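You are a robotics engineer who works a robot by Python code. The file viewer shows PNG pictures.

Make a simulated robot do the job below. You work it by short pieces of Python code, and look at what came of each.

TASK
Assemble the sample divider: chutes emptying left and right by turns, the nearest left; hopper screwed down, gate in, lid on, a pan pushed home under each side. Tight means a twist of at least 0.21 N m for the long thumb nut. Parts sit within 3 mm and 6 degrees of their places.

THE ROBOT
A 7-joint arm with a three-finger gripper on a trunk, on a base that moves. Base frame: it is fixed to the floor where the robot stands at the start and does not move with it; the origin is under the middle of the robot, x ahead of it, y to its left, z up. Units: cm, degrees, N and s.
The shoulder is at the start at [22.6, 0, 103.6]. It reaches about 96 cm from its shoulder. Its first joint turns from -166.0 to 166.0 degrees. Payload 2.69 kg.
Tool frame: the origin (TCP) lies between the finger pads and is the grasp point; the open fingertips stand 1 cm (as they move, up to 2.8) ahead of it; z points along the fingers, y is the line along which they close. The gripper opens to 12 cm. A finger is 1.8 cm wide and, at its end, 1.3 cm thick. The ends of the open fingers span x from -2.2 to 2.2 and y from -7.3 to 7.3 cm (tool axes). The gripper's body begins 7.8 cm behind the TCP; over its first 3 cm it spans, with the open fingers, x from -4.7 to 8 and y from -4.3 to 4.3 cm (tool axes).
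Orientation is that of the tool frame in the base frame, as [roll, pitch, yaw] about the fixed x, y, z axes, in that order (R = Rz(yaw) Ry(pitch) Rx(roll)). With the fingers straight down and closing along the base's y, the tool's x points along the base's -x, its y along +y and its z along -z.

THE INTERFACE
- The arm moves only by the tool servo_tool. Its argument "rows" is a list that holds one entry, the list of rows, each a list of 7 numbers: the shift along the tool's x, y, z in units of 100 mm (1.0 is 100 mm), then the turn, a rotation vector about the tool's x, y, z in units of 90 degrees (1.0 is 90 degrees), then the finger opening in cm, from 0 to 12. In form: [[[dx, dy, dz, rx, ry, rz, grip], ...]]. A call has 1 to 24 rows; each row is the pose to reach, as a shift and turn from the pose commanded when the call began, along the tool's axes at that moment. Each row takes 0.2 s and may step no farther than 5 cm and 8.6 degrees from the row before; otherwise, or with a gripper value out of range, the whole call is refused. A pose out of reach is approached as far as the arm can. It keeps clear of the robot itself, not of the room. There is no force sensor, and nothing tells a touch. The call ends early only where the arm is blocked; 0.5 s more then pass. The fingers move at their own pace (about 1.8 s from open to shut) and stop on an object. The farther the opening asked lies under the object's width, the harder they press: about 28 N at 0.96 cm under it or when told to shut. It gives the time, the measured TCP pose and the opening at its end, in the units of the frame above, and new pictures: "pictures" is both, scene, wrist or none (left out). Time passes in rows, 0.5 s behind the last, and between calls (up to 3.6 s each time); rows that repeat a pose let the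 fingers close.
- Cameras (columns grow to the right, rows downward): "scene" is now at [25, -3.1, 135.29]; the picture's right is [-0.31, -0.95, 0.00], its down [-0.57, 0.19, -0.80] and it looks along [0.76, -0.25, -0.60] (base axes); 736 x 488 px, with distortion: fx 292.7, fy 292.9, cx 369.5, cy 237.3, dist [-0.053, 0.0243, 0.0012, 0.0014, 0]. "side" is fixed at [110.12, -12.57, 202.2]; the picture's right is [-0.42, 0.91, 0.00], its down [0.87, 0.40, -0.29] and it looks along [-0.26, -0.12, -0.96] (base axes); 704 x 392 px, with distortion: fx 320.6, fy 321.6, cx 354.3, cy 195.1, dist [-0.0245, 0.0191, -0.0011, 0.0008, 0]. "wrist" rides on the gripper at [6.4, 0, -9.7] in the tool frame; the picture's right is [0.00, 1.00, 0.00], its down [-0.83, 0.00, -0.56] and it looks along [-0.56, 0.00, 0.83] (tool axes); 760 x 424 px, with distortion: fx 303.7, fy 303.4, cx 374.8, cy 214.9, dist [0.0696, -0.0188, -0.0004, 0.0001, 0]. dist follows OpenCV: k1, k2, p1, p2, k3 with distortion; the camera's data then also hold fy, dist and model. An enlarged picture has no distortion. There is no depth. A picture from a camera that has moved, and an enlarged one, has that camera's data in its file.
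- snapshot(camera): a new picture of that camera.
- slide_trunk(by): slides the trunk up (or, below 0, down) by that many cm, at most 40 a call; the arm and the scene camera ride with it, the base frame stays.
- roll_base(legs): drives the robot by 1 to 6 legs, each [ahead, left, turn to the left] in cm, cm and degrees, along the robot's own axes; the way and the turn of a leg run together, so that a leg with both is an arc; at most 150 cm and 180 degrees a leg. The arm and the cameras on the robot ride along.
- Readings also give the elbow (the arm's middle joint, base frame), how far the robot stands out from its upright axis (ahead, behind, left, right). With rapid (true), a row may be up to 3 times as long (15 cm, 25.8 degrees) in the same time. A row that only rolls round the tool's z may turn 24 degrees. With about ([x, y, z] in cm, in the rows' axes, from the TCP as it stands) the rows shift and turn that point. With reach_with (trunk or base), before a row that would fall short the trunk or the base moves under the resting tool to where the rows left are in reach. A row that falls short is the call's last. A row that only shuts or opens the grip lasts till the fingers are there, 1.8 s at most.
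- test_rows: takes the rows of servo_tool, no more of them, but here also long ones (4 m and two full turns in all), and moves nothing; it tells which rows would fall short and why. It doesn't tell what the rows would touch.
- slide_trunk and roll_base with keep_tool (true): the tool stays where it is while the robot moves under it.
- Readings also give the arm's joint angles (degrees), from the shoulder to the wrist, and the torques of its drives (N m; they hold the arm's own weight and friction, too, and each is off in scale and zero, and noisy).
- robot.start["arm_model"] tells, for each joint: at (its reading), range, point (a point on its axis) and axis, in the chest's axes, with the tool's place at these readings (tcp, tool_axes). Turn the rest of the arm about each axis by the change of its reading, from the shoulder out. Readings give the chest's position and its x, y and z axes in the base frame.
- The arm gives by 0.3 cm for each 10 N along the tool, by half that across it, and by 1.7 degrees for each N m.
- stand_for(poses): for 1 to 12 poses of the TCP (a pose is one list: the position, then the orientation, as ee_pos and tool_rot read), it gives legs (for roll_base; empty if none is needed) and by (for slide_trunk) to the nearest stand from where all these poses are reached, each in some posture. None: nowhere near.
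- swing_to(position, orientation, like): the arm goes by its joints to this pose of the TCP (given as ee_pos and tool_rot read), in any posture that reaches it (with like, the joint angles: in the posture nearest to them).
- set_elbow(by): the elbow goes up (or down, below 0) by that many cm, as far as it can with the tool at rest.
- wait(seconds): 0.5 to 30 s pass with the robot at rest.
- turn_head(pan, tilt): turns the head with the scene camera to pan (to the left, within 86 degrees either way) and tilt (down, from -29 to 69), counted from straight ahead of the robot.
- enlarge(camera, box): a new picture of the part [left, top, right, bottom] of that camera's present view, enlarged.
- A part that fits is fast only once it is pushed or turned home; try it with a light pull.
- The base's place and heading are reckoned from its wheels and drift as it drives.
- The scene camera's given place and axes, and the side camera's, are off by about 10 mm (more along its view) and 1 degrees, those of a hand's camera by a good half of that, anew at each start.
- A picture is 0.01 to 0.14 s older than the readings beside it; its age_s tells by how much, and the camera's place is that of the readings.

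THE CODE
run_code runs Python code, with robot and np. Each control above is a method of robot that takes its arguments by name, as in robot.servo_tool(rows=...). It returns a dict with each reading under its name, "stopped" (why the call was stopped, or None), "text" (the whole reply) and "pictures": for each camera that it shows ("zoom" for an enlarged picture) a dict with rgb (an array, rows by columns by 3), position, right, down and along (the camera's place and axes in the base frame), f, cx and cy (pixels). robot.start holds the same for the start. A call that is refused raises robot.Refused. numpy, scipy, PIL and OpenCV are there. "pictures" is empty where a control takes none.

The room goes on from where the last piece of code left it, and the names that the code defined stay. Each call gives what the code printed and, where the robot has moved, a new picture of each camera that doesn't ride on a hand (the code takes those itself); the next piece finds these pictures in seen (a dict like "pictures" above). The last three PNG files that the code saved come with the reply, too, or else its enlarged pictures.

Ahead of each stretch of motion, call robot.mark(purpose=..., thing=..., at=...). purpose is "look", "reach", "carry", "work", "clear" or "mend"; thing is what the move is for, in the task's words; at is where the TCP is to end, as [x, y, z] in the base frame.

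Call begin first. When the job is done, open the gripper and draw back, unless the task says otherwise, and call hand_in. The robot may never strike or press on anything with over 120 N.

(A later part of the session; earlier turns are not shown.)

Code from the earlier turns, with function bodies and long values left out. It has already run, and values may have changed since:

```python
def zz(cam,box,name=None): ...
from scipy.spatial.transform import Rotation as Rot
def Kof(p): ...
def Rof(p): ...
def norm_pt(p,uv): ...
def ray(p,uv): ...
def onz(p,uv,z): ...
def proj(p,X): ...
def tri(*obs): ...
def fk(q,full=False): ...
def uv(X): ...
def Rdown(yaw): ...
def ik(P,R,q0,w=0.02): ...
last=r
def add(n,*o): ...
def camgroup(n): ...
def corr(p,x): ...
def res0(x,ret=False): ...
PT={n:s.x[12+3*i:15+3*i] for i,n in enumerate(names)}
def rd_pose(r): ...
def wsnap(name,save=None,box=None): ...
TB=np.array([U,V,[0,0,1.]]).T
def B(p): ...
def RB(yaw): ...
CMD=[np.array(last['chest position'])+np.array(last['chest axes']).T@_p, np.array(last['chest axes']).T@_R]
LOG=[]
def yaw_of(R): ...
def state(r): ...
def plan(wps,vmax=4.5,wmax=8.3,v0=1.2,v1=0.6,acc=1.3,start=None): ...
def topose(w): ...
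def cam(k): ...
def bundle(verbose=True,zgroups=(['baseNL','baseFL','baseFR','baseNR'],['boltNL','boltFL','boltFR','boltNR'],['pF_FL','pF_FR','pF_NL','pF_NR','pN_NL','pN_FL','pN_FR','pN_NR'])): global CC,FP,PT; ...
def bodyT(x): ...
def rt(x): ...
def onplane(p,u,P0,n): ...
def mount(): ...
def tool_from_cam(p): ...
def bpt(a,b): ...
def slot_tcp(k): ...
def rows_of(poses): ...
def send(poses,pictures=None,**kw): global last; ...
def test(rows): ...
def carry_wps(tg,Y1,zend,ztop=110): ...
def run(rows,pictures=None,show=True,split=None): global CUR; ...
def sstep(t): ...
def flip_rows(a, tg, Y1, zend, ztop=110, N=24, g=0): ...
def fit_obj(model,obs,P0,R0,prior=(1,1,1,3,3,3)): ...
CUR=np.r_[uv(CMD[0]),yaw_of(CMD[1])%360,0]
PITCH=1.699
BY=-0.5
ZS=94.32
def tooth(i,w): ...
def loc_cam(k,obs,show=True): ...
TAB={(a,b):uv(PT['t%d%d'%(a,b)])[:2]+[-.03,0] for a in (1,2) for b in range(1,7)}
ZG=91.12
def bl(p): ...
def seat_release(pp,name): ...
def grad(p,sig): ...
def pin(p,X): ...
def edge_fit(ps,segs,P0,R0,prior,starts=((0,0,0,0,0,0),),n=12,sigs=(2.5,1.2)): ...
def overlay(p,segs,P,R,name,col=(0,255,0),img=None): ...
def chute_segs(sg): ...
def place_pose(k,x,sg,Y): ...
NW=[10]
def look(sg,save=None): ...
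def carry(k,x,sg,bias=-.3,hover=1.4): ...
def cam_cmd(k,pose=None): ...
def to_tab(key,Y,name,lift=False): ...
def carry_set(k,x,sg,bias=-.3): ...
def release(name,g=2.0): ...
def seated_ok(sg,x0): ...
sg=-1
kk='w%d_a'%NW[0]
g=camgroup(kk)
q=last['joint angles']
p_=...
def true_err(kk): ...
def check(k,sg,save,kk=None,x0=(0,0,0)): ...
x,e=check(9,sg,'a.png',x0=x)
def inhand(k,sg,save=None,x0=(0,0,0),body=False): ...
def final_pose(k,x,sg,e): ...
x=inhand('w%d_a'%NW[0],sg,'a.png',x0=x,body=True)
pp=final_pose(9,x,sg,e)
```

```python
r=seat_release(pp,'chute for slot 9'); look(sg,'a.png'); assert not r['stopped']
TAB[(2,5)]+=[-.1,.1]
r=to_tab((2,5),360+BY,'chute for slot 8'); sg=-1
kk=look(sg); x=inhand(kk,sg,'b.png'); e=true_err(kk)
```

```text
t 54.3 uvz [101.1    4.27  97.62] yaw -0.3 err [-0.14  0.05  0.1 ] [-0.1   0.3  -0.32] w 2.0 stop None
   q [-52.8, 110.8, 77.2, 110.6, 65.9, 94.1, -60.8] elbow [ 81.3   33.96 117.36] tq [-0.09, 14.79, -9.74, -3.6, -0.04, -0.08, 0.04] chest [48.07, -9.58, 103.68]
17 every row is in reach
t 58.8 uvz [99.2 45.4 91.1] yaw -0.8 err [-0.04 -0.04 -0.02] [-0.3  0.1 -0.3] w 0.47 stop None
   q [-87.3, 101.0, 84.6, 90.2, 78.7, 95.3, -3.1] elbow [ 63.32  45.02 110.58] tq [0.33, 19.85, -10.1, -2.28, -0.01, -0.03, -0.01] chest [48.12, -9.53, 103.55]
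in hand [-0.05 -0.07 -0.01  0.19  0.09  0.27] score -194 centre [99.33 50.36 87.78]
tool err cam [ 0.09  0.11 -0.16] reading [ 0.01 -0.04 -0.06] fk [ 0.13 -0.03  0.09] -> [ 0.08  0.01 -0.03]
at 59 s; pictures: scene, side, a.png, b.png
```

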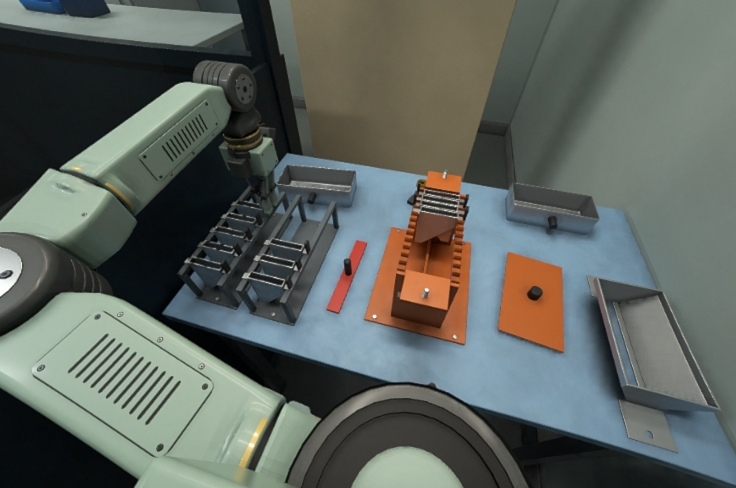

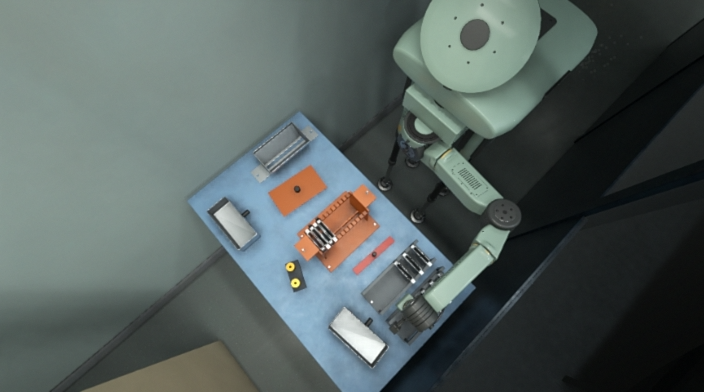

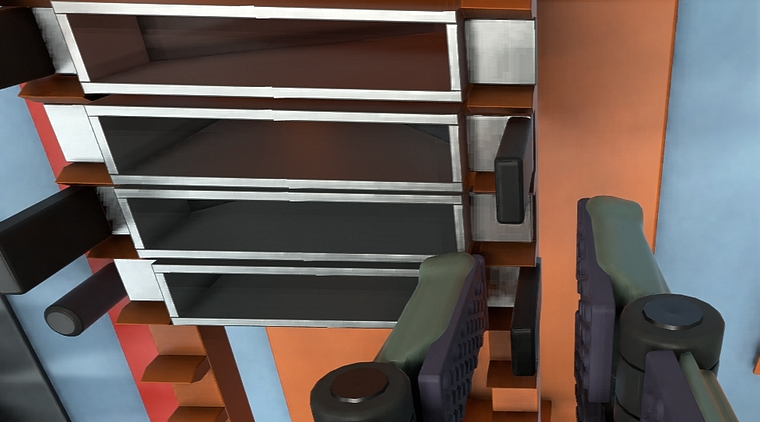

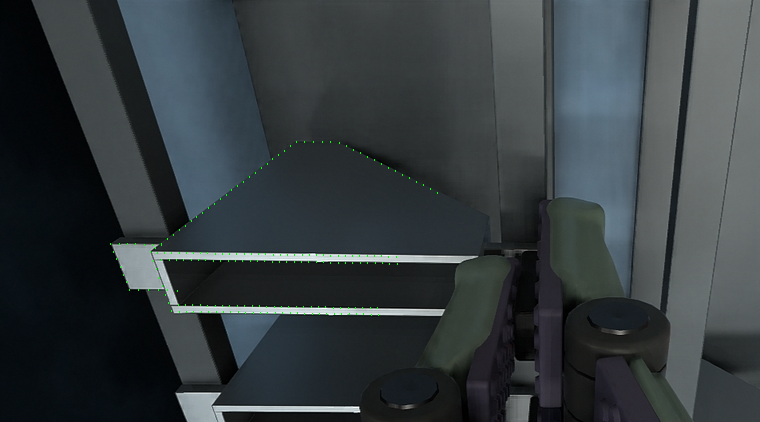

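```python
def check(k,sg,save,kk=None,x0=(0,0,0)):
    kk=kk or look(sg); x=inhand(kk,sg,x0=x0,body=True); e=true_err(kk); P,R=CMD[0]+B(e),CMD[1]; p=cam_cmd(kk,(P,R))
    im=overlay(p,chute_segs(sg)[:8],P+R@(np.array([0,sg*4.75,3.17])+x[:3]),R@Rot.from_rotvec(np.radians(x[3:])).as_matrix(),None)
    overlay(p,[(tooth(i,a),tooth(i,b)) for i in range(13) for a,b in (('Rin','Rout'),('Lin','Lout')) if (tooth(i,a)-p['position'])@p['along']>3],np.zeros(3),np.eye(3),save,(0,255,255),im)
    return x,e
pp=carry(8,x,sg); x,e=check(8,sg,'a.png',x0=x); pp=final_pose(8,x,sg,e)
```

```text
34 every row is in reach
t 66.9 uvz [99.08 13.96 98.88] yaw 179.3 err [-0.2  -0.01 -0.04] [-0.3 -0.1 -0.2] w 0.47 stop None
   q [-67.0, 106.3, 71.0, 113.7, 67.1, 99.7, 129.2] elbow [ 74.69  39.52 114.99] tq [-0.17, 14.53, -9.82, -3.77, 0.07, 0.23, -0.04] chest [48.1, -9.43, 103.62]
in hand [-0.05 -0.03 -0.01  0.07 -0.22  0.2 ] score -129 centre [99.42  9.24 95.61]
tool err cam [ 0.14  0.06 -0.16] reading [-0.15 -0.01 -0.08] fk [-0.04  0.05 -0.08] -> [-0.02  0.03 -0.11]
correction [ 0.01 -0.07] 0.0
at 67 s; pictures: scene, side, a.png
```

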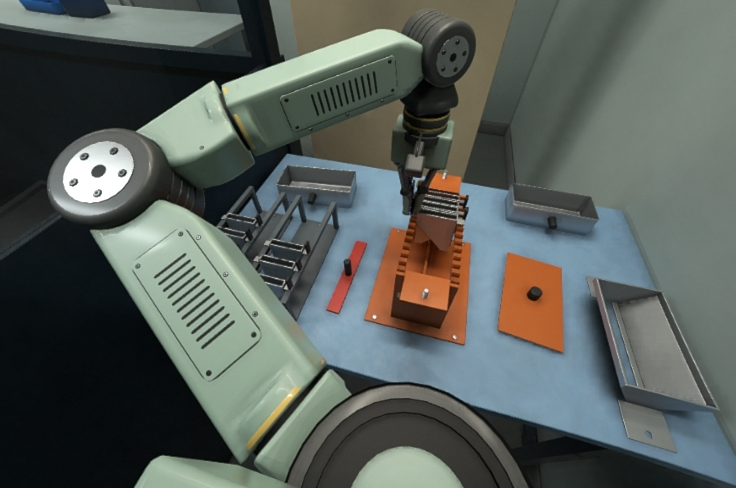

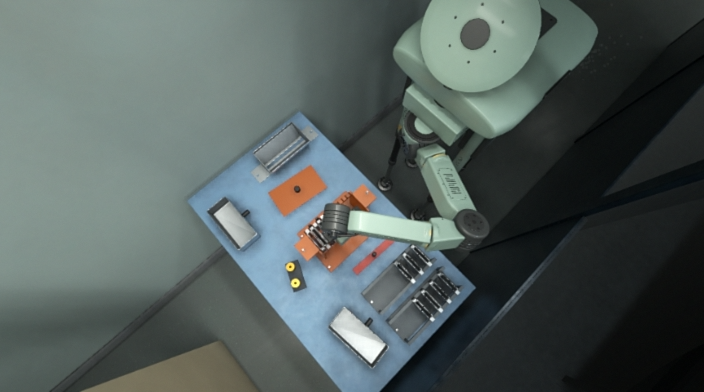

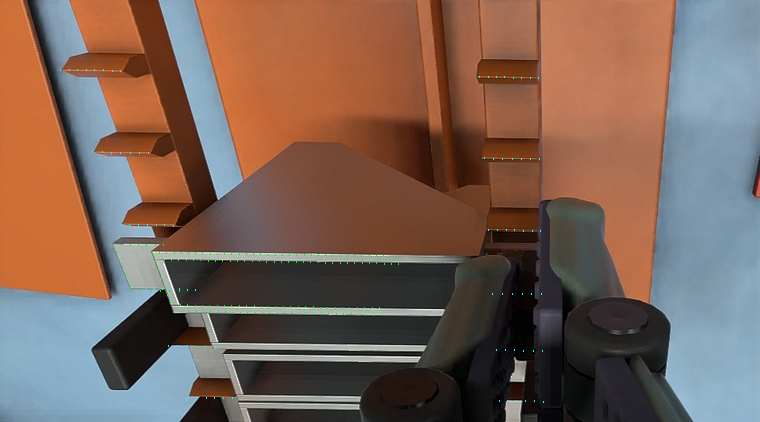

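```python
r=seat_release(pp,'chute for slot 8'); look(sg,'a.png'); assert not r['stopped']
for key in ((2,1),(2,2),(1,1)):
    t=TAB[key]; print(key,test(plan([(CUR[0],CUR[1],101.8,CUR[3],2,1.8),(t[0],t[1],100.5,180+BY,2.2,4.5),(t[0],t[1],ZG,180+BY,2.2),(t[0],t[1],105,180+BY,2.2)])))
    print(ik(np.array([t[0]-48.1,t[1]-9.47,ZG-103.65]),Rdown(180),[-100,95,75,115,75,100,160]))
r=to_tab((1,3),180+BY,'chute for slot 7'); sg=1
kk=look(sg); x=inhand(kk,sg,'b.png'); e=true_err(kk)
```

```text
t 68.4 uvz [99.22 13.9  97.59] yaw 179.2 err [-0.07 -0.01  0.07] [-0.2  0.  -0.3] w 1.99 stop None
   q [-66.9, 105.3, 72.3, 114.7, 68.4, 98.7, 128.8] elbow [ 74.94  40.05 113.94] tq [0.16, 14.52, -9.58, -3.55, -0.08, 0.06, 0.01] chest [48.1, -9.42, 103.62]
(2, 1) would fall short: row 10, 11, 12, 13, 14, 15, 16 (row 10: joint 6, 7 at its end (1 is at the shoulder); short by 2.2 cm and 0.0 degrees; another posture of the arm reaches the last pose; with reach_with the robot looks for a place from which the rows are in reach)
(array([-108.14,   81.4 ,   66.75,  115.75,   88.28,  115.  ,  172.  ]), np.float64(1.3937960345655784))
(2, 2) would fall short: row 10, 11, 12, 13, 14, 15, 16 (row 10: joint 6, 7 at its end (1 is at the shoulder); short by 1.1 cm and 1.0 degrees; another posture of the arm reaches the last pose; with reach_with the robot looks for a place from which the rows are in reach)
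(array([-102.06,   82.07,   67.23,  110.54,   89.99,  114.24,  172.  ]), np.float64(0.8675418157032857))
(1, 1) every row is in reach
(array([-109.91,   94.3 ,   72.08,  132.61,   74.51,  100.08,  155.24]), np.float64(5.836391377862502e-05))
12 every row is in reach
t 71.9 uvz [90.67 32.61 91.1 ] yaw 179.2 err [-0.14  0.17 -0.02] [-0.4  0.1 -0.3] w 0.5 stop None
   q [-97.3, 99.0, 77.2, 121.0, 75.3, 96.1, 155.2] elbow [ 56.93  44.82 110.11] tq [0.48, 14.88, -9.28, -2.81, -0.09, -0.03, -0.05] chest [48.21, -9.45, 103.56]
in hand [-0.1   0.07 -0.01 -0.08  0.04 -0.16] score -183 centre [90.99 37.31 87.81]
tool err cam [ 0.03  0.06 -0.12] reading [-0.09  0.17 -0.06] fk [0.02 0.18 0.05] -> [-0.01  0.14 -0.04]
at 72 s; pictures: scene, side, a.png, b.png
```

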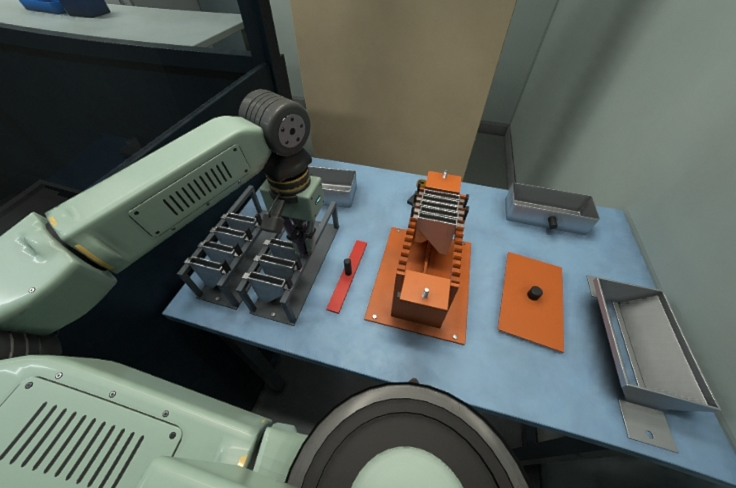

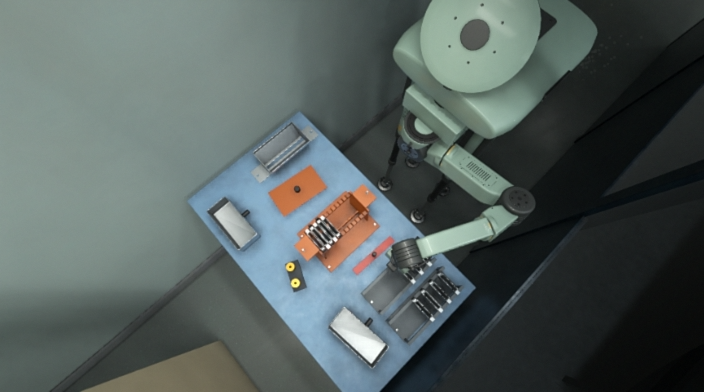

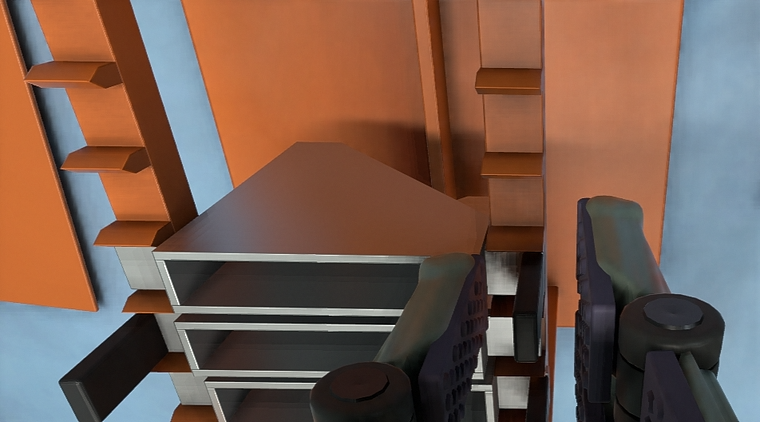

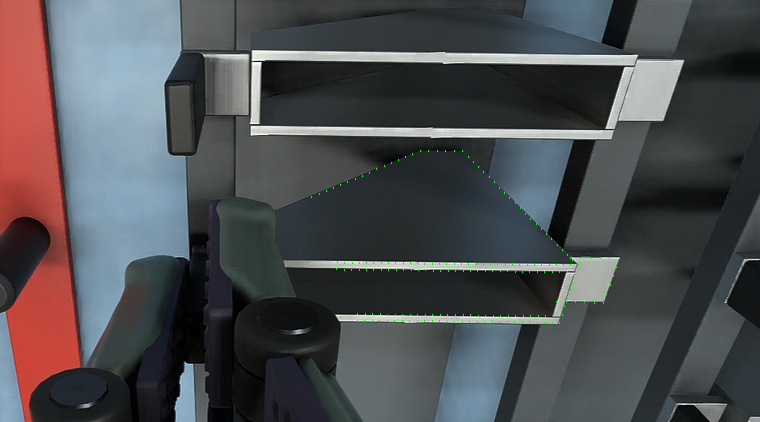

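```python
pp=carry(7,x,sg); x,e=check(7,sg,'a.png',x0=x); pp=final_pose(7,x,sg,e)
```

```text
17 every row is in reach
t 75.8 uvz [97.48  4.35 98.95] yaw 179.1 err [0.03 0.02 0.03] [-0.4  0.1 -0.4] w 0.5 stop None
   q [-56.0, 108.7, 71.1, 116.6, 64.4, 97.2, 115.3] elbow [ 79.71  35.33 116.21] tq [-0.23, 13.87, -9.28, -4.18, -0.02, -0.02, 0.0] chest [48.21, -9.48, 103.78]
in hand [-0.12  0.06 -0.01  0.16 -0.22 -0.03] score -144 centre [97.73  9.09 95.65]
tool err cam [ 0.12 -0.03 -0.08] reading [ 0.08  0.02 -0.01] fk [ 0.04  0.08 -0.05] -> [ 0.08  0.03 -0.05]
correction [-0.07  0.  ] 0.0
at 76 s; pictures: scene, side, a.png
```

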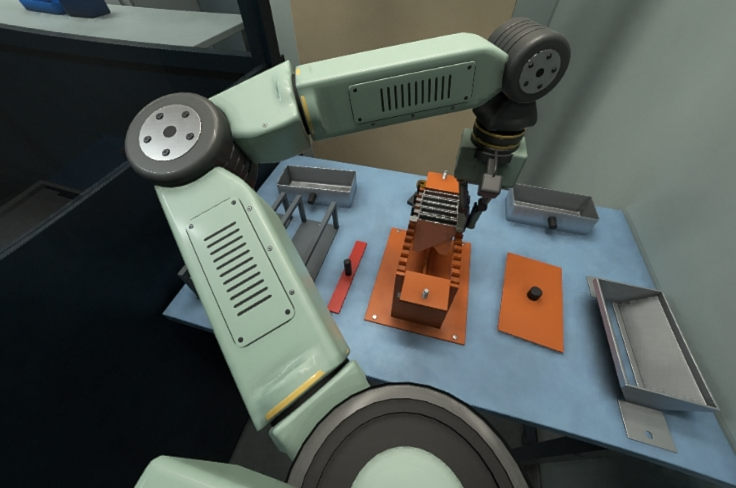

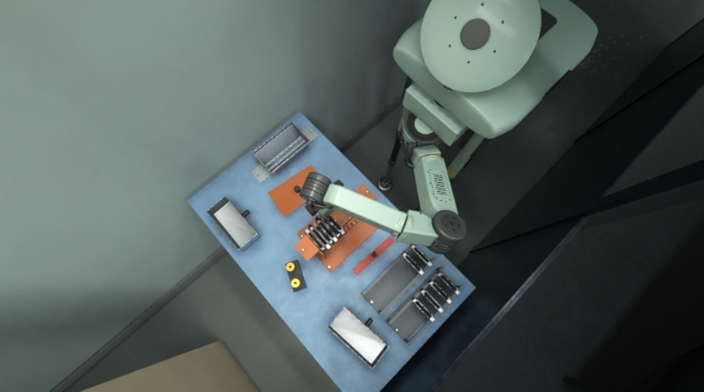

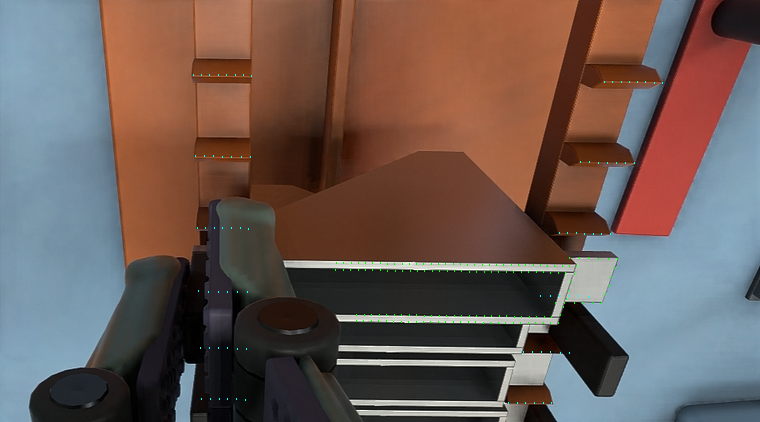

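```python
def step(kprev,key,Y,k):
    global sg,x,e,pp,r
    r=seat_release(pp,'chute for slot %d'%kprev); look(sg,'a.png'); assert not r['stopped']
    r=to_tab(key,Y+BY,'chute for slot %d'%k); sg=1 if Y==180 else -1; assert not r['stopped']
    kk=look(sg); x=inhand(kk,sg,'b.png'); e=true_err(kk)
    assert .4<r['width']<.65 and np.abs(x[:2]).max()<.22 and np.abs(x[3:]).max()<1, 'look at the grip'
    pp=carry(k,x,sg); x,e=check(k,sg,'c.png',x0=x); pp=final_pose(k,x,sg,e)
TAB[(1,2)]+=[.06,0]
step(7,(1,2),180,6)
```

```text
t 77.0 uvz [97.28  4.31 97.62] yaw 179.2 err [-0.09 -0.03  0.1 ] [-0.4  0.1 -0.3] w 2.02 stop None
   q [-56.0, 107.8, 72.4, 117.8, 65.7, 96.2, 114.9] elbow [ 79.89  35.69 115.91] tq [0.78, 14.5, -9.14, -4.29, -0.15, 0.13, 0.04] chest [48.21, -9.47, 103.78]
15 every row is in reach
t 81.1 uvz [86.67 32.42 91.08] yaw 179.1 err [-0.03 -0.05 -0.04] [-0.3 -0.2 -0.4] w 0.52 stop None
   q [-104.1, 98.5, 75.8, 127.4, 74.3, 95.7, 155.7] elbow [ 52.88  44.49 110.03] tq [0.32, 13.79, -9.08, -2.47, -0.09, 0.01, -0.02] chest [48.2, -9.47, 103.77]
in hand [ 0.06  0.08 -0.02 -0.13  0.28 -0.22] score -186 centre [86.9  37.23 87.76]
tool err cam [ 0.19 -0.05 -0.18] reading [ 0.02 -0.05 -0.08] fk [ 0.05 -0.03 -0.26] -> [ 0.08 -0.04 -0.18]
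34 every row is in reach
t 89.1 uvz [95.76 13.98 98.93] yaw -1.1 err [-0.12 -0.03  0.01] [-0.1  0.2 -0.6] w 0.52 stop None
   q [-73.0, 111.9, 71.2, 119.4, 61.6, 94.4, -50.1] elbow [ 71.18  40.12 117.97] tq [-0.93, 13.16, -8.96, -5.44, 0.06, 0.02, 0.0] chest [48.14, -9.57, 103.5]
in hand [ 0.15 -0.   -0.01 -0.08 -0.14 -1.27] score -129 centre [95.96  9.34 95.52]
tool err cam [ 0.03  0.09 -0.25] reading [-0.07 -0.03 -0.03] fk [0.01 0.01 0.05] -> [-0.01  0.02 -0.06]
correction [ 0.  -0.1] -1.0684702203311645
at 89 s; pictures: scene, side, a.png, b.png, c.png
```

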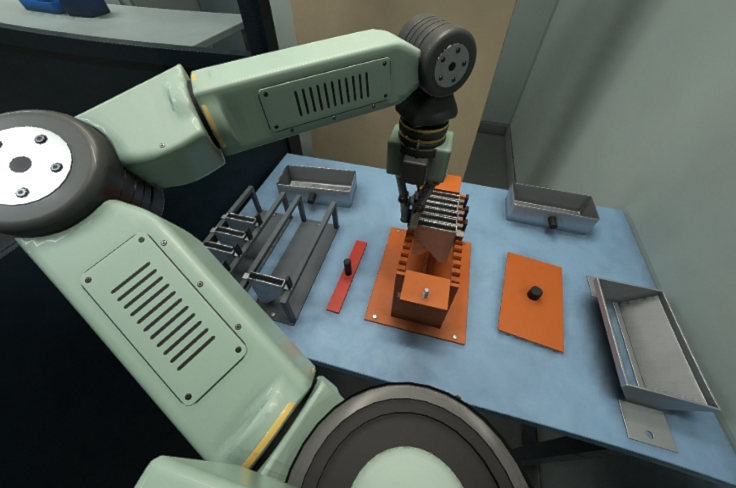

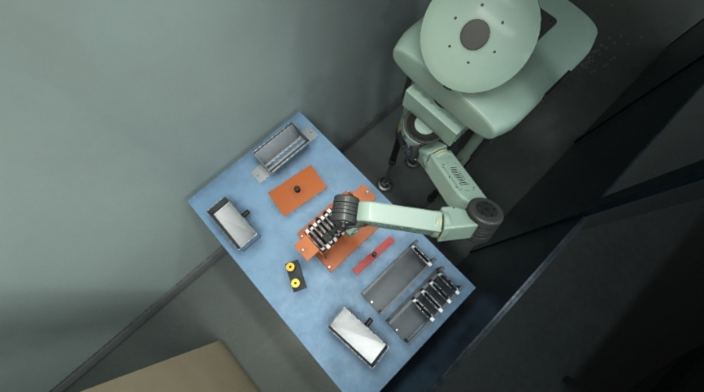

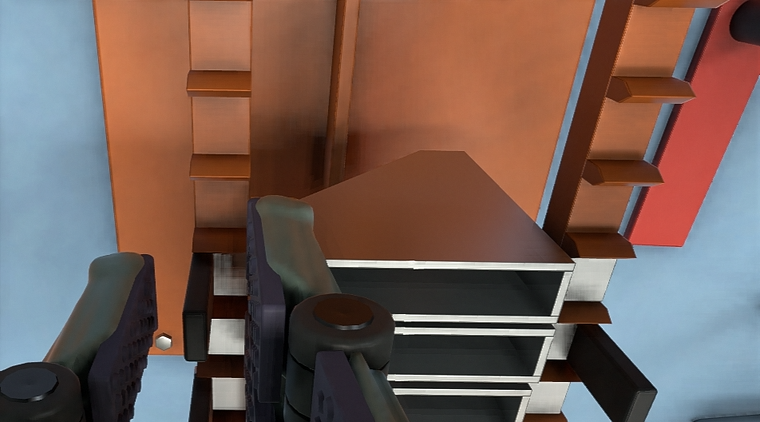

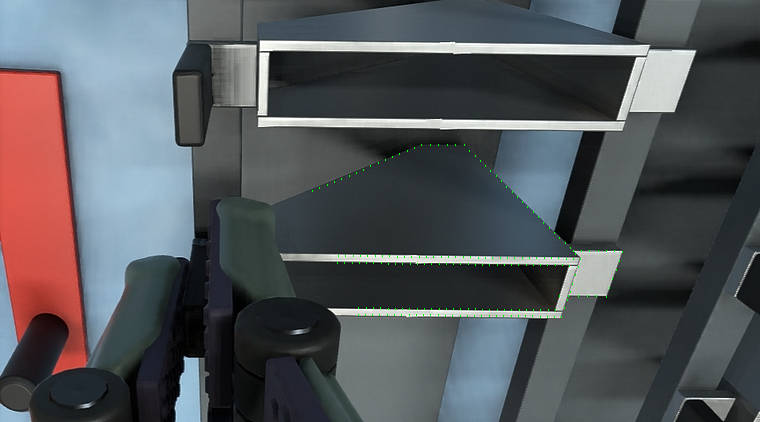

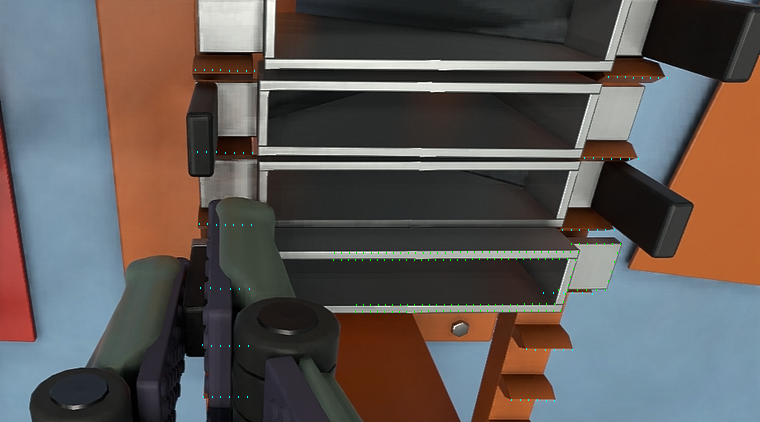

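```python
print([round(float(Rot.from_matrix(rd_pose(rr)[1]@c1.T).as_rotvec(degrees=True)[2]),2) for c0,c1,rr in LOG])
CMD[1]=Rot.from_euler('z',-.38,degrees=True).as_matrix()@CMD[1]; CUR[3]-=.38
pp=final_pose(6,x,sg,e)
TAB[(2,4)]+=[-.03,.1]; TAB[(2,3)]+=[0,.08]; TAB[(2,2)]+=[-.05,.08]; TAB[(2,1)]+=[-.08,.05]
step(6,(2,4),360,5)
```

```text
[0.0, 0.3, 0.05, 0.05, 0.08, -0.47, -0.27, -0.2, -0.2, -0.2, -0.3, -0.3, -0.0, -0.1, -0.1, -0.0, -0.1, -0.32, -0.3, -0.3, -0.4, -0.2, -0.3, -0.3, -0.4, -0.3, -0.4, -0.5, -0.5, -0.6]
correction [ 0.  -0.1] -0.688470220331169
t 90.5 uvz [95.68 13.92 97.73] yaw -1.2 err [-0.19  0.01  0.21] [-0.2   0.1   0.37] w 2.0 stop None
   q [-72.9, 111.1, 72.7, 120.5, 62.8, 93.2, -50.5] elbow [ 71.04  40.22 117.33] tq [-0.03, 13.49, -9.37, -4.08, -0.05, -0.05, -0.01] chest [48.13, -9.56, 103.5]
15 every row is in reach
t 94.7 uvz [94.78 45.42 91.15] yaw -0.4 err [-0.25 -0.04  0.03] [-0.3 -0.2  0.1] w 0.55 stop None
   q [-94.5, 98.8, 81.6, 98.0, 79.7, 96.7, -4.6] elbow [ 58.94  45.19 109.58] tq [-0.17, 18.49, -10.37, -1.88, -0.09, 0.04, 0.04] chest [48.13, -9.56, 103.54]
in hand [ 0.07 -0.1  -0.01  0.13 -0.06 -0.49] score -191 centre [95.   50.29 87.76]
tool err cam [-0.13 -0.   -0.17] reading [-0.2  -0.04 -0.01] fk [-0.13 -0.01 -0.08] -> [-0.15 -0.01 -0.08]
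20 every row is in reach
t 99.1 uvz [94.01  4.41 99.1 ] yaw -0.2 err [-0.07  0.07  0.18] [-0.3  0.   0.3] w 0.55 stop None
   q [-60.0, 112.2, 69.7, 122.3, 60.4, 93.9, -67.1] elbow [ 77.12  36.32 118.3 ] tq [0.27, 12.78, -9.05, -4.59, -0.02, -0.02, -0.05] chest [48.05, -9.42, 103.67]
in hand [ 0.06 -0.04 -0.    0.24 -0.16 -1.07] score -121 centre [94.24  9.15 95.64]
tool err cam [ 0.07  0.03 -0.1 ] reading [-0.02  0.07  0.14] fk [ 0.03 -0.01  0.09] -> [0.03 0.03 0.05]
correction [-0.14  0.05] -1.4721179100463928
at 99 s; pictures: scene, side, a.png, b.png, c.png
```

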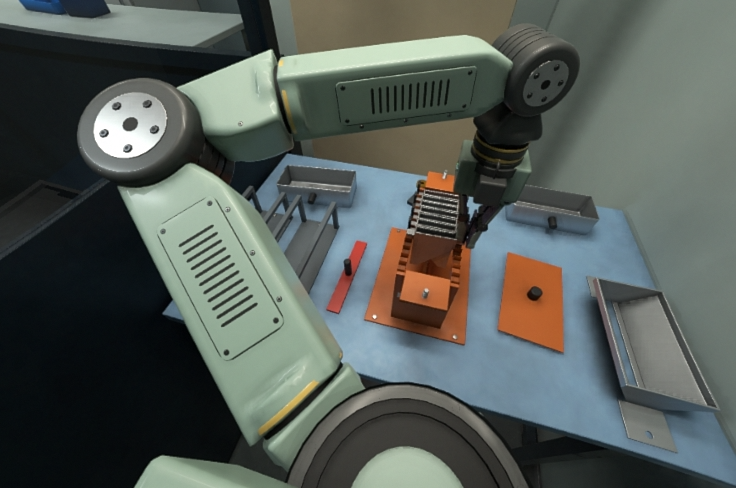

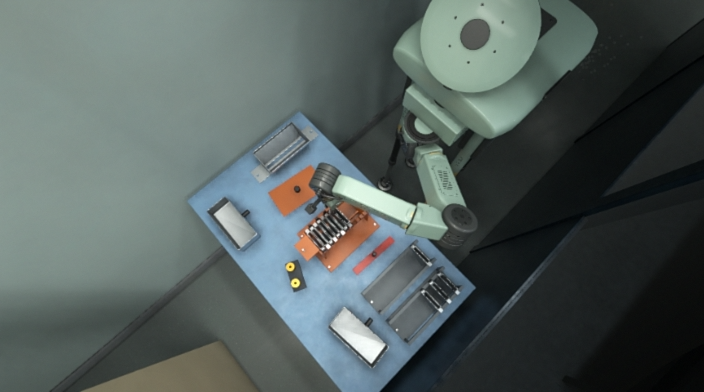

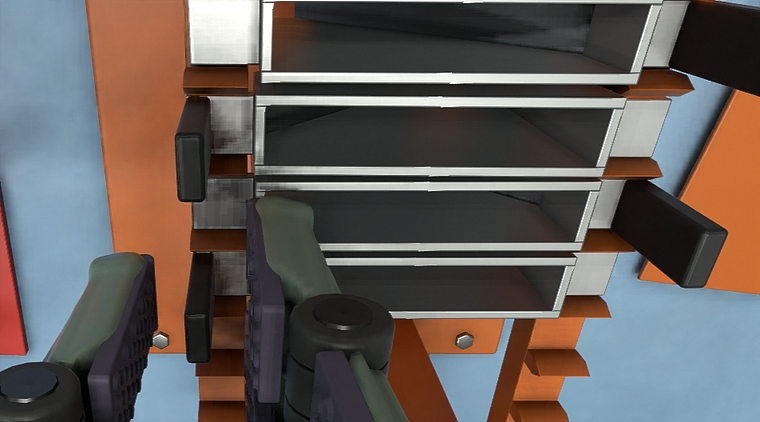

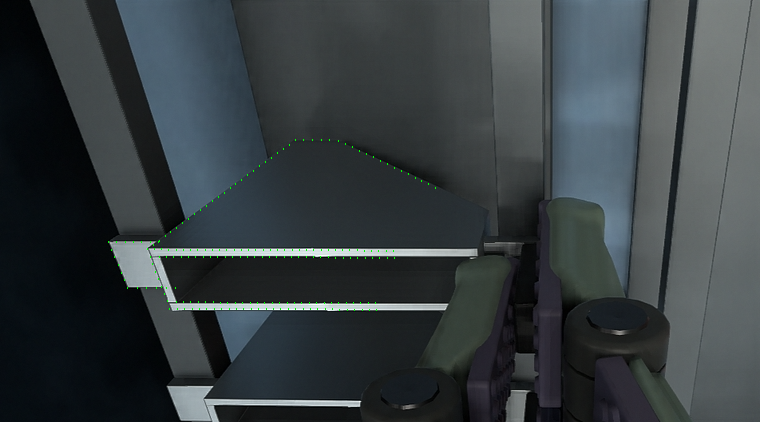

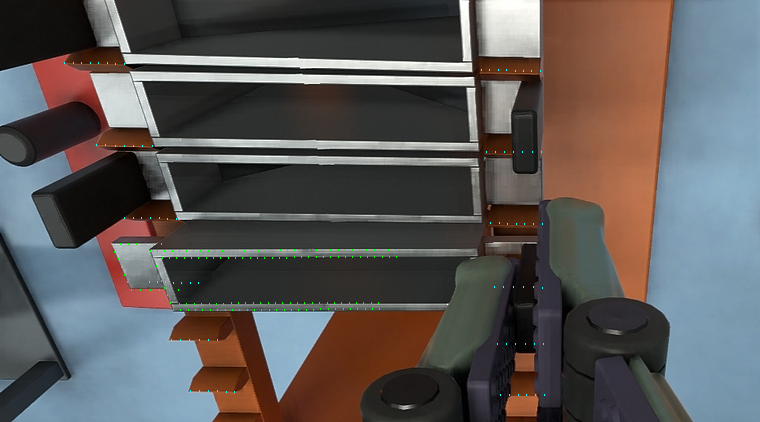

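```python
wsnap('w_t','a.png',[145,125,275,200]); wsnap('w_t','b.png',[250,125,380,200]); zz('scene',[385,200,490,270],'c.png');
```

```text
at 99 s; pictures: a.png, b.png, c.png
```

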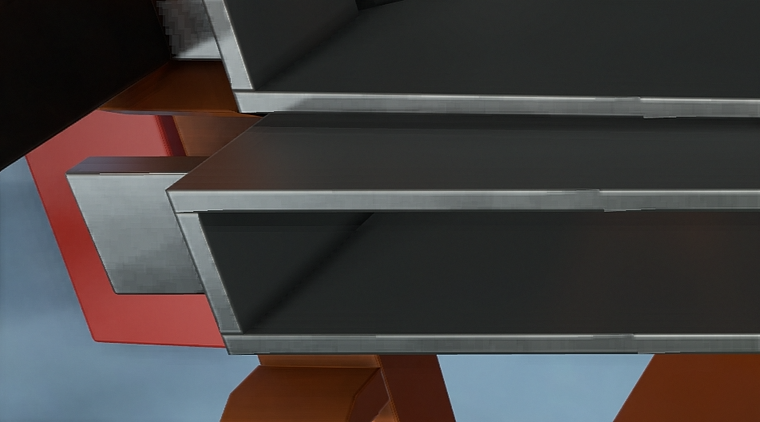

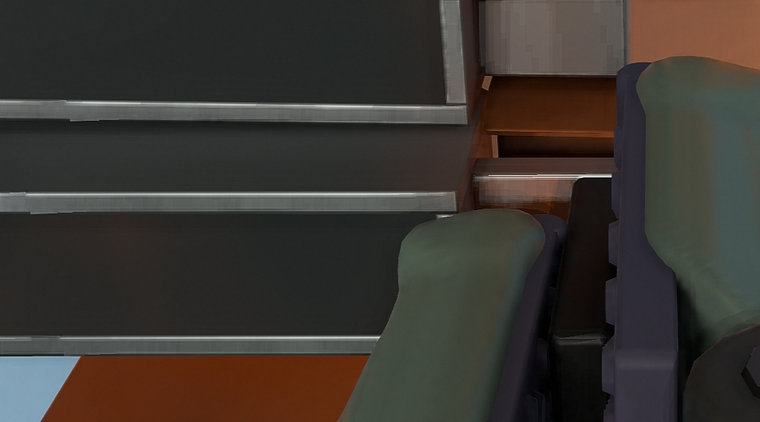

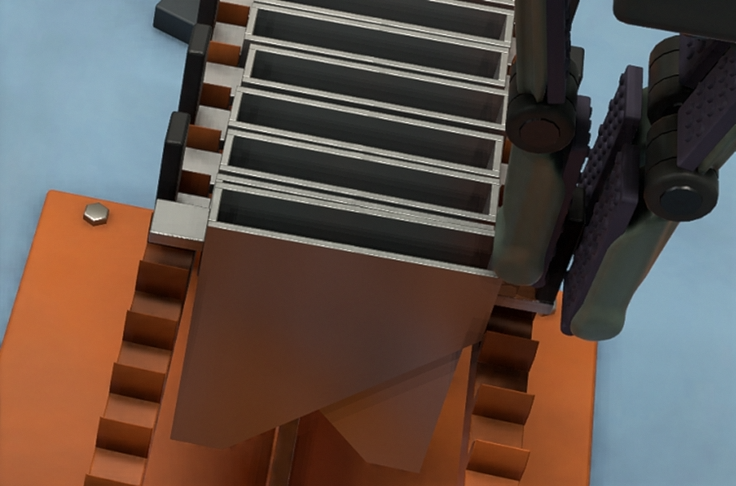

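```python
def final_pose(k,x,sg,e):
    ey=Rot.from_matrix(rd_pose(last)[1]@CMD[1].T).as_rotvec(degrees=True)[2]
    Y=round((CUR[3]-BY)/180)*180+BY; dy=x[5]+sg*.1-.5*ey; Y+=.8*dy if abs(dy)>.4 else 0
    c=np.r_[bpt((k-6.5)*PITCH,0),ZS]; p=c-Rdown(Y)@(np.array([0,sg*4.75,3.2])+[x[0],x[1],0])-np.r_[e[:2],0]*.7
    print('correction',p[:2]-CUR[:2],Y-CUR[3]); assert np.linalg.norm(p[:2]-CUR[:2])<.35 and abs(Y-CUR[3])<2.5
    return np.r_[p,Y]
pp=final_pose(5,x,sg,e)
CMD[1]=Rot.from_euler('z',.15,degrees=True).as_matrix()@CMD[1]; CUR[3]+=.15; pp[3]+=.15
TAB[(2,3)]+=[.05,0]
step(5,(2,3),360,4)
```

```text
correction [-0.1   0.04] -1.0576940538810504
t 100.4 uvz [93.78  4.32 97.65] yaw -1.3 err [-0.19 -0.07  0.13] [-0.3   0.11  0.11] w 2.0 stop None
   q [-59.9, 110.6, 70.8, 123.7, 62.0, 93.3, -66.9] elbow [ 77.81  36.54 117.39] tq [-0.28, 12.43, -8.34, -4.95, -0.05, -0.01, -0.02] chest [48.04, -9.42, 103.62]
17 every row is in reach
t 104.7 uvz [90.9  45.44 91.01] yaw -0.4 err [ 0.01 -0.04 -0.11] [-0.3  0.1  0.1] w 0.52 stop None
   q [-100.9, 101.0, 82.6, 104.0, 77.3, 94.6, -4.0] elbow [ 54.9   44.62 111.13] tq [0.28, 17.07, -10.33, -2.37, -0.05, -0.02, -0.04] chest [48.27, -9.57, 103.59]
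in hand [-0.11 -0.14 -0.02  0.09  0.37  0.37] score -187 centre [91.04 50.25 87.84]
tool err cam [ 0.24 -0.11 -0.11] reading [ 0.06 -0.04 -0.15] fk [ 0.06 -0.09 -0.25] -> [ 0.12 -0.08 -0.18]
34 every row is in reach
t 113.2 uvz [92.31 14.17 98.82] yaw 179.4 err [-0.12  0.06 -0.1 ] [-0.7   0.11 -0.1 ] w 0.52 stop None
   q [-74.0, 103.1, 64.5, 125.4, 63.7, 101.7, 123.2] elbow [ 70.93  41.84 113.21] tq [-1.02, 12.75, -8.76, -4.37, 0.12, 0.38, -0.04] chest [48.28, -9.59, 103.56]
in hand [-0.13 -0.09 -0.01  0.28 -0.21  0.47] score -131 centre [92.68  9.16 95.73]
tool err cam [ 0.17 -0.07 -0.08] reading [-0.07  0.06 -0.14] fk [-0.01  0.01 -0.15] -> [ 0.03  0.   -0.13]
correction [-0.07 -0.06] 0.332550533331613
at 113 s; pictures: scene, side, a.png, b.png, c.png
```

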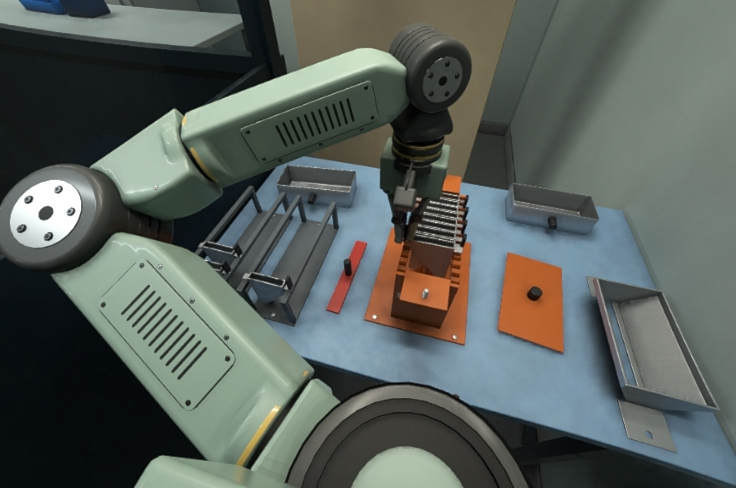

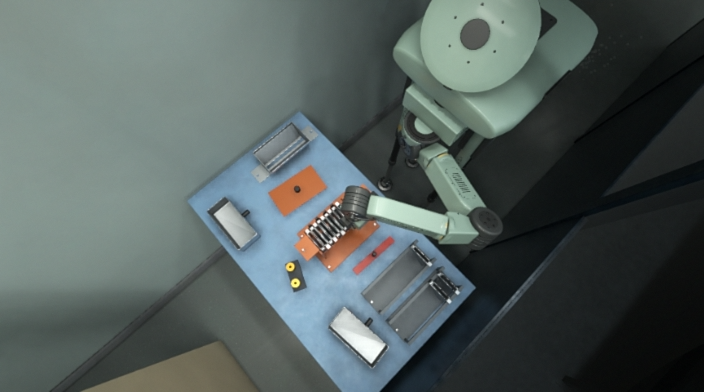

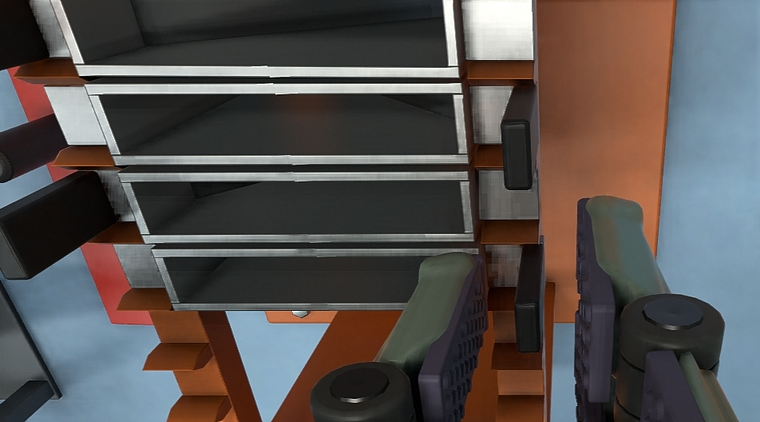

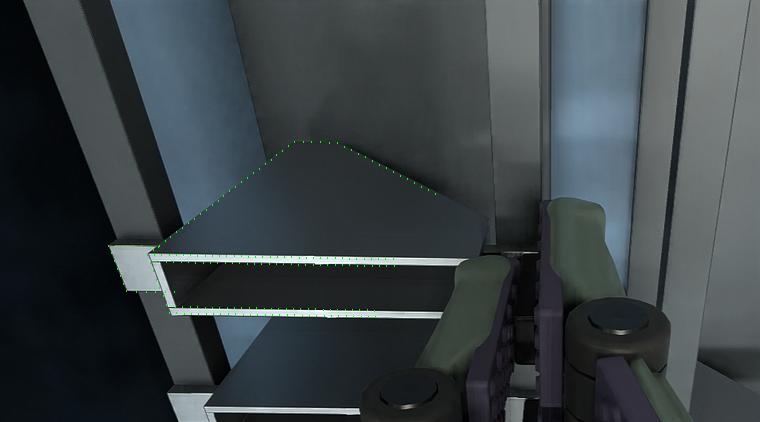

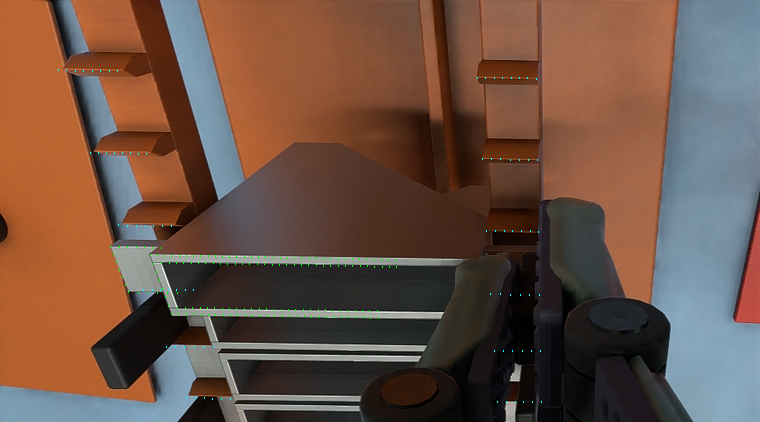

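```python
TAB[(1,1)]=np.array([82.53,32.53])
step(4,(1,1),180,3)
```

```text
t 114.7 uvz [92.26 14.05 97.55] yaw 179.9 err [-0.1   0.    0.03] [-0.4  -0.2   0.07] w 1.99 stop None
   q [-74.4, 102.2, 65.8, 127.0, 65.3, 100.7, 122.4] elbow [ 70.85  42.04 113.1 ] tq [0.72, 13.56, -8.09, -4.52, -0.1, 0.06, -0.04] chest [48.27, -9.57, 103.56]
13 every row is in reach
t 118.2 uvz [82.4  32.65 90.95] yaw 179.3 err [-0.13  0.12 -0.17] [ 0.   0.1 -0.2] w 0.51 stop None
   q [-111.2, 97.8, 73.6, 132.7, 72.9, 96.7, 157.0] elbow [ 48.63  43.63 109.81] tq [0.16, 13.33, -8.71, -3.36, -0.05, 0.05, 0.03] chest [48.16, -9.58, 103.44]
in hand [-0.03  0.04 -0.01  0.   -0.08 -0.14] score -180 centre [82.56 37.39 87.92]
tool err cam [-0.02  0.08 -0.04] reading [-0.08  0.12 -0.21] fk [-0.03  0.06 -0.1 ] -> [-0.04  0.08 -0.11]
17 every row is in reach
t 122.1 uvz [90.5   4.5  99.13] yaw 179.4 err [-0.22  0.06  0.21] [ 0.   0.1 -0.1] w 0.51 stop None
   q [-62.3, 110.2, 65.6, 128.0, 59.1, 95.2, 108.9] elbow [ 76.87  37.56 117.36] tq [-0.08, 12.58, -8.31, -4.93, -0.1, 0.18, 0.03] chest [48.16, -9.58, 103.43]
in hand [-0.04  0.04 -0.01  0.08 -0.17 -0.02] score -157 centre [90.75  9.23 95.73]
tool err cam [-0.05  0.   -0.02] reading [-0.17  0.06  0.17] fk [-0.02  0.03  0.07] -> [-0.08  0.03  0.07]
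correction [ 0.04 -0.03] 0.0
at 122 s; pictures: scene, side, a.png, b.png, c.png
```

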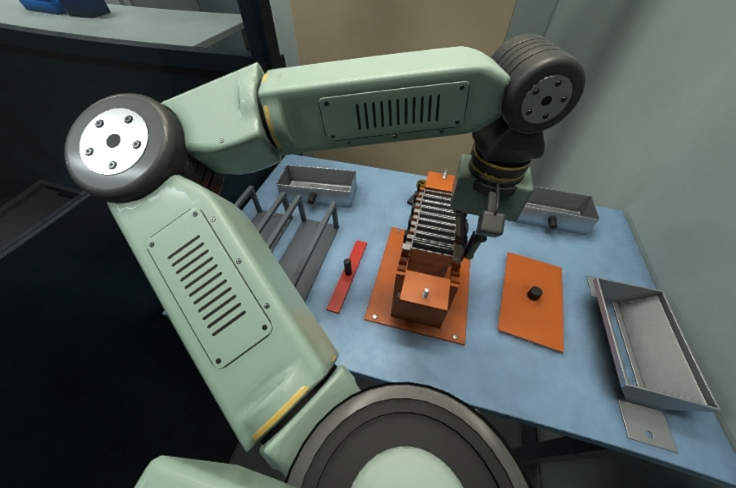

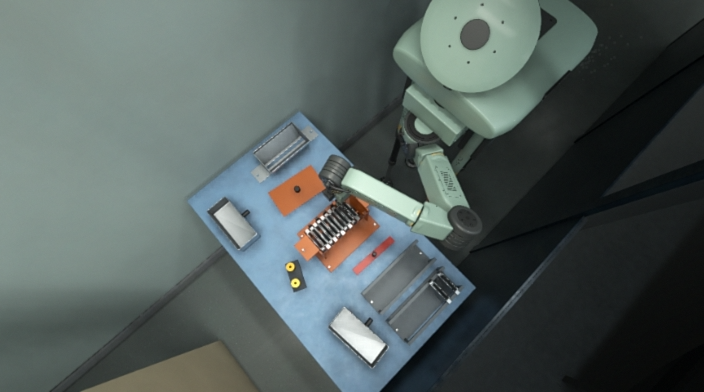

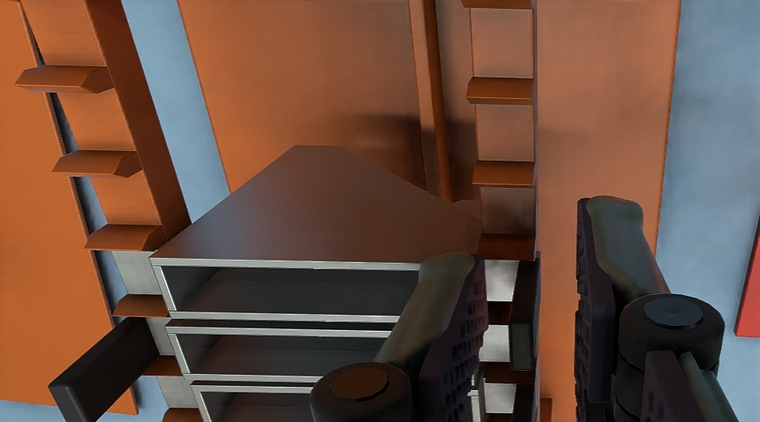

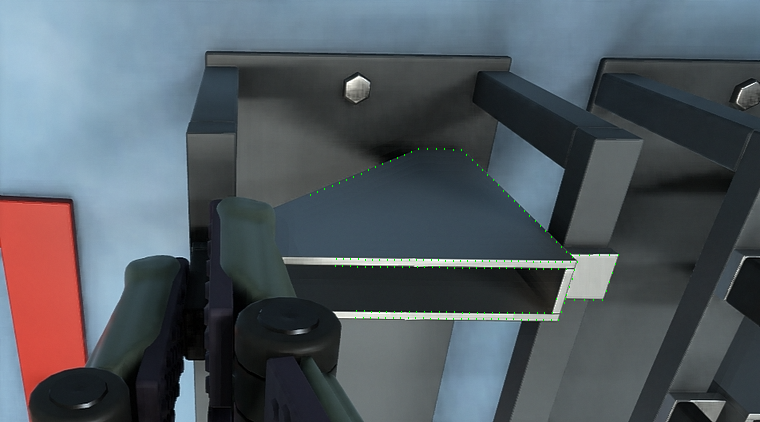

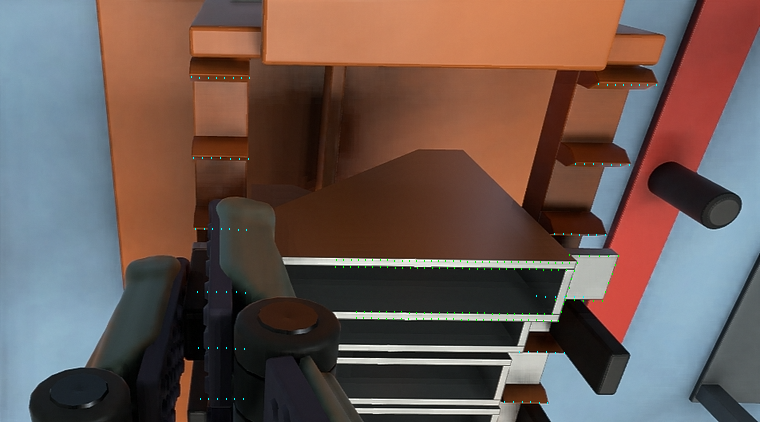

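```python
pp[0]-=.04
r=seat_release(pp,'chute for slot 3'); look(sg,'a.png'); assert not r['stopped']
t=TAB[(2,2)]; u0,v0,z0,Y0=CUR[:4]; Y=360+BY
up=plan([(u0,v0,101.2,Y0,2.0)],v0=.7,v1=1.2)
fl=flip_rows(up[-1],t,Y,96,ztop=102,g=2.2); fl[:,2]=np.r_[np.full(16,101.6),101.6-(101.6-95)*sstep(np.arange(1,9)/9)]
dn=plan([(t[0],t[1],ZG,Y,2.2)],start=fl[-1],vmax=1.3,v0=.7,v1=.35); dn=np.vstack([dn,np.r_[dn[-1][:4],0]])
rows=np.vstack([up,fl,dn]); print(rows[-16:]); tt=test(rows); print(tt); assert 'every row' in tt
robot.mark(purpose='reach',thing='chute for slot 1',at=bl([t[0],t[1],ZG]))
r=run(rows,split=[len(up),len(up)+24]); sg=-1
kk=look(sg); x=inhand(kk,sg,'b.png'); e=true_err(kk)
```

```text
t 123.5 uvz [90.59  4.58 97.58] yaw 179.4 err [-0.13  0.17  0.06] [-0.   0.  -0.1] w 2.01 stop None
   q [-62.5, 109.8, 67.6, 129.3, 60.6, 93.6, 108.8] elbow [ 76.63  37.6  117.21] tq [0.07, 11.63, -8.1, -5.12, -0.09, 0.1, 0.02] chest [48.16, -9.58, 103.46]
[[ 87.72  34.85 101.6  292.26   2.2 ]
 [ 87.47  37.36 101.6  300.61   2.2 ]
 [ 87.25  39.63 101.6  308.97   2.2 ]
 [ 87.05  41.6  101.37 317.32   2.2 ]
 [ 86.89  43.23 100.77 325.67   2.2 ]
 [ 86.77  44.46  99.89 334.02   2.2 ]
 [ 86.69  45.24  98.85 342.38   2.2 ]
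 [ 86.67  45.51  97.75 350.73   2.2 ]
 [ 86.67  45.51  96.71 356.99   2.2 ]
 [ 86.67  45.51  95.83 359.5    2.2 ]
 [ 86.67  45.51  95.23 359.5    2.2 ]
 [ 86.67  45.51  94.22 359.5    2.2 ]
 [ 86.67  45.51  93.07 359.5    2.2 ]
 [ 86.67  45.51  91.92 359.5    2.2 ]
 [ 86.67  45.51  91.12 359.5    2.2 ]
 [ 86.67  45.51  91.12 359.5    0.  ]]
every row is in reach
t 131.8 uvz [86.52 45.58 91.02] yaw -0.7 err [-0.15  0.07 -0.1 ] [-0.4  0.1 -0.2] w 0.51 stop None
   q [-108.6, 106.4, 85.0, 109.4, 72.4, 89.3, -0.8] elbow [ 50.61  43.1  114.39] tq [0.29, 15.75, -10.26, -3.39, -0.04, 0.05, -0.04] chest [48.16, -9.58, 103.47]
in hand [-0.02 -0.14 -0.02  0.21  0.27  0.02] score -186 centre [86.79 50.34 87.65]
tool err cam [ 0.1  -0.03 -0.28] reading [-0.1   0.07 -0.14] fk [-0.03 -0.   -0.12] -> [-0.01  0.01 -0.18]
at 132 s; pictures: scene, side, a.png, b.png
```

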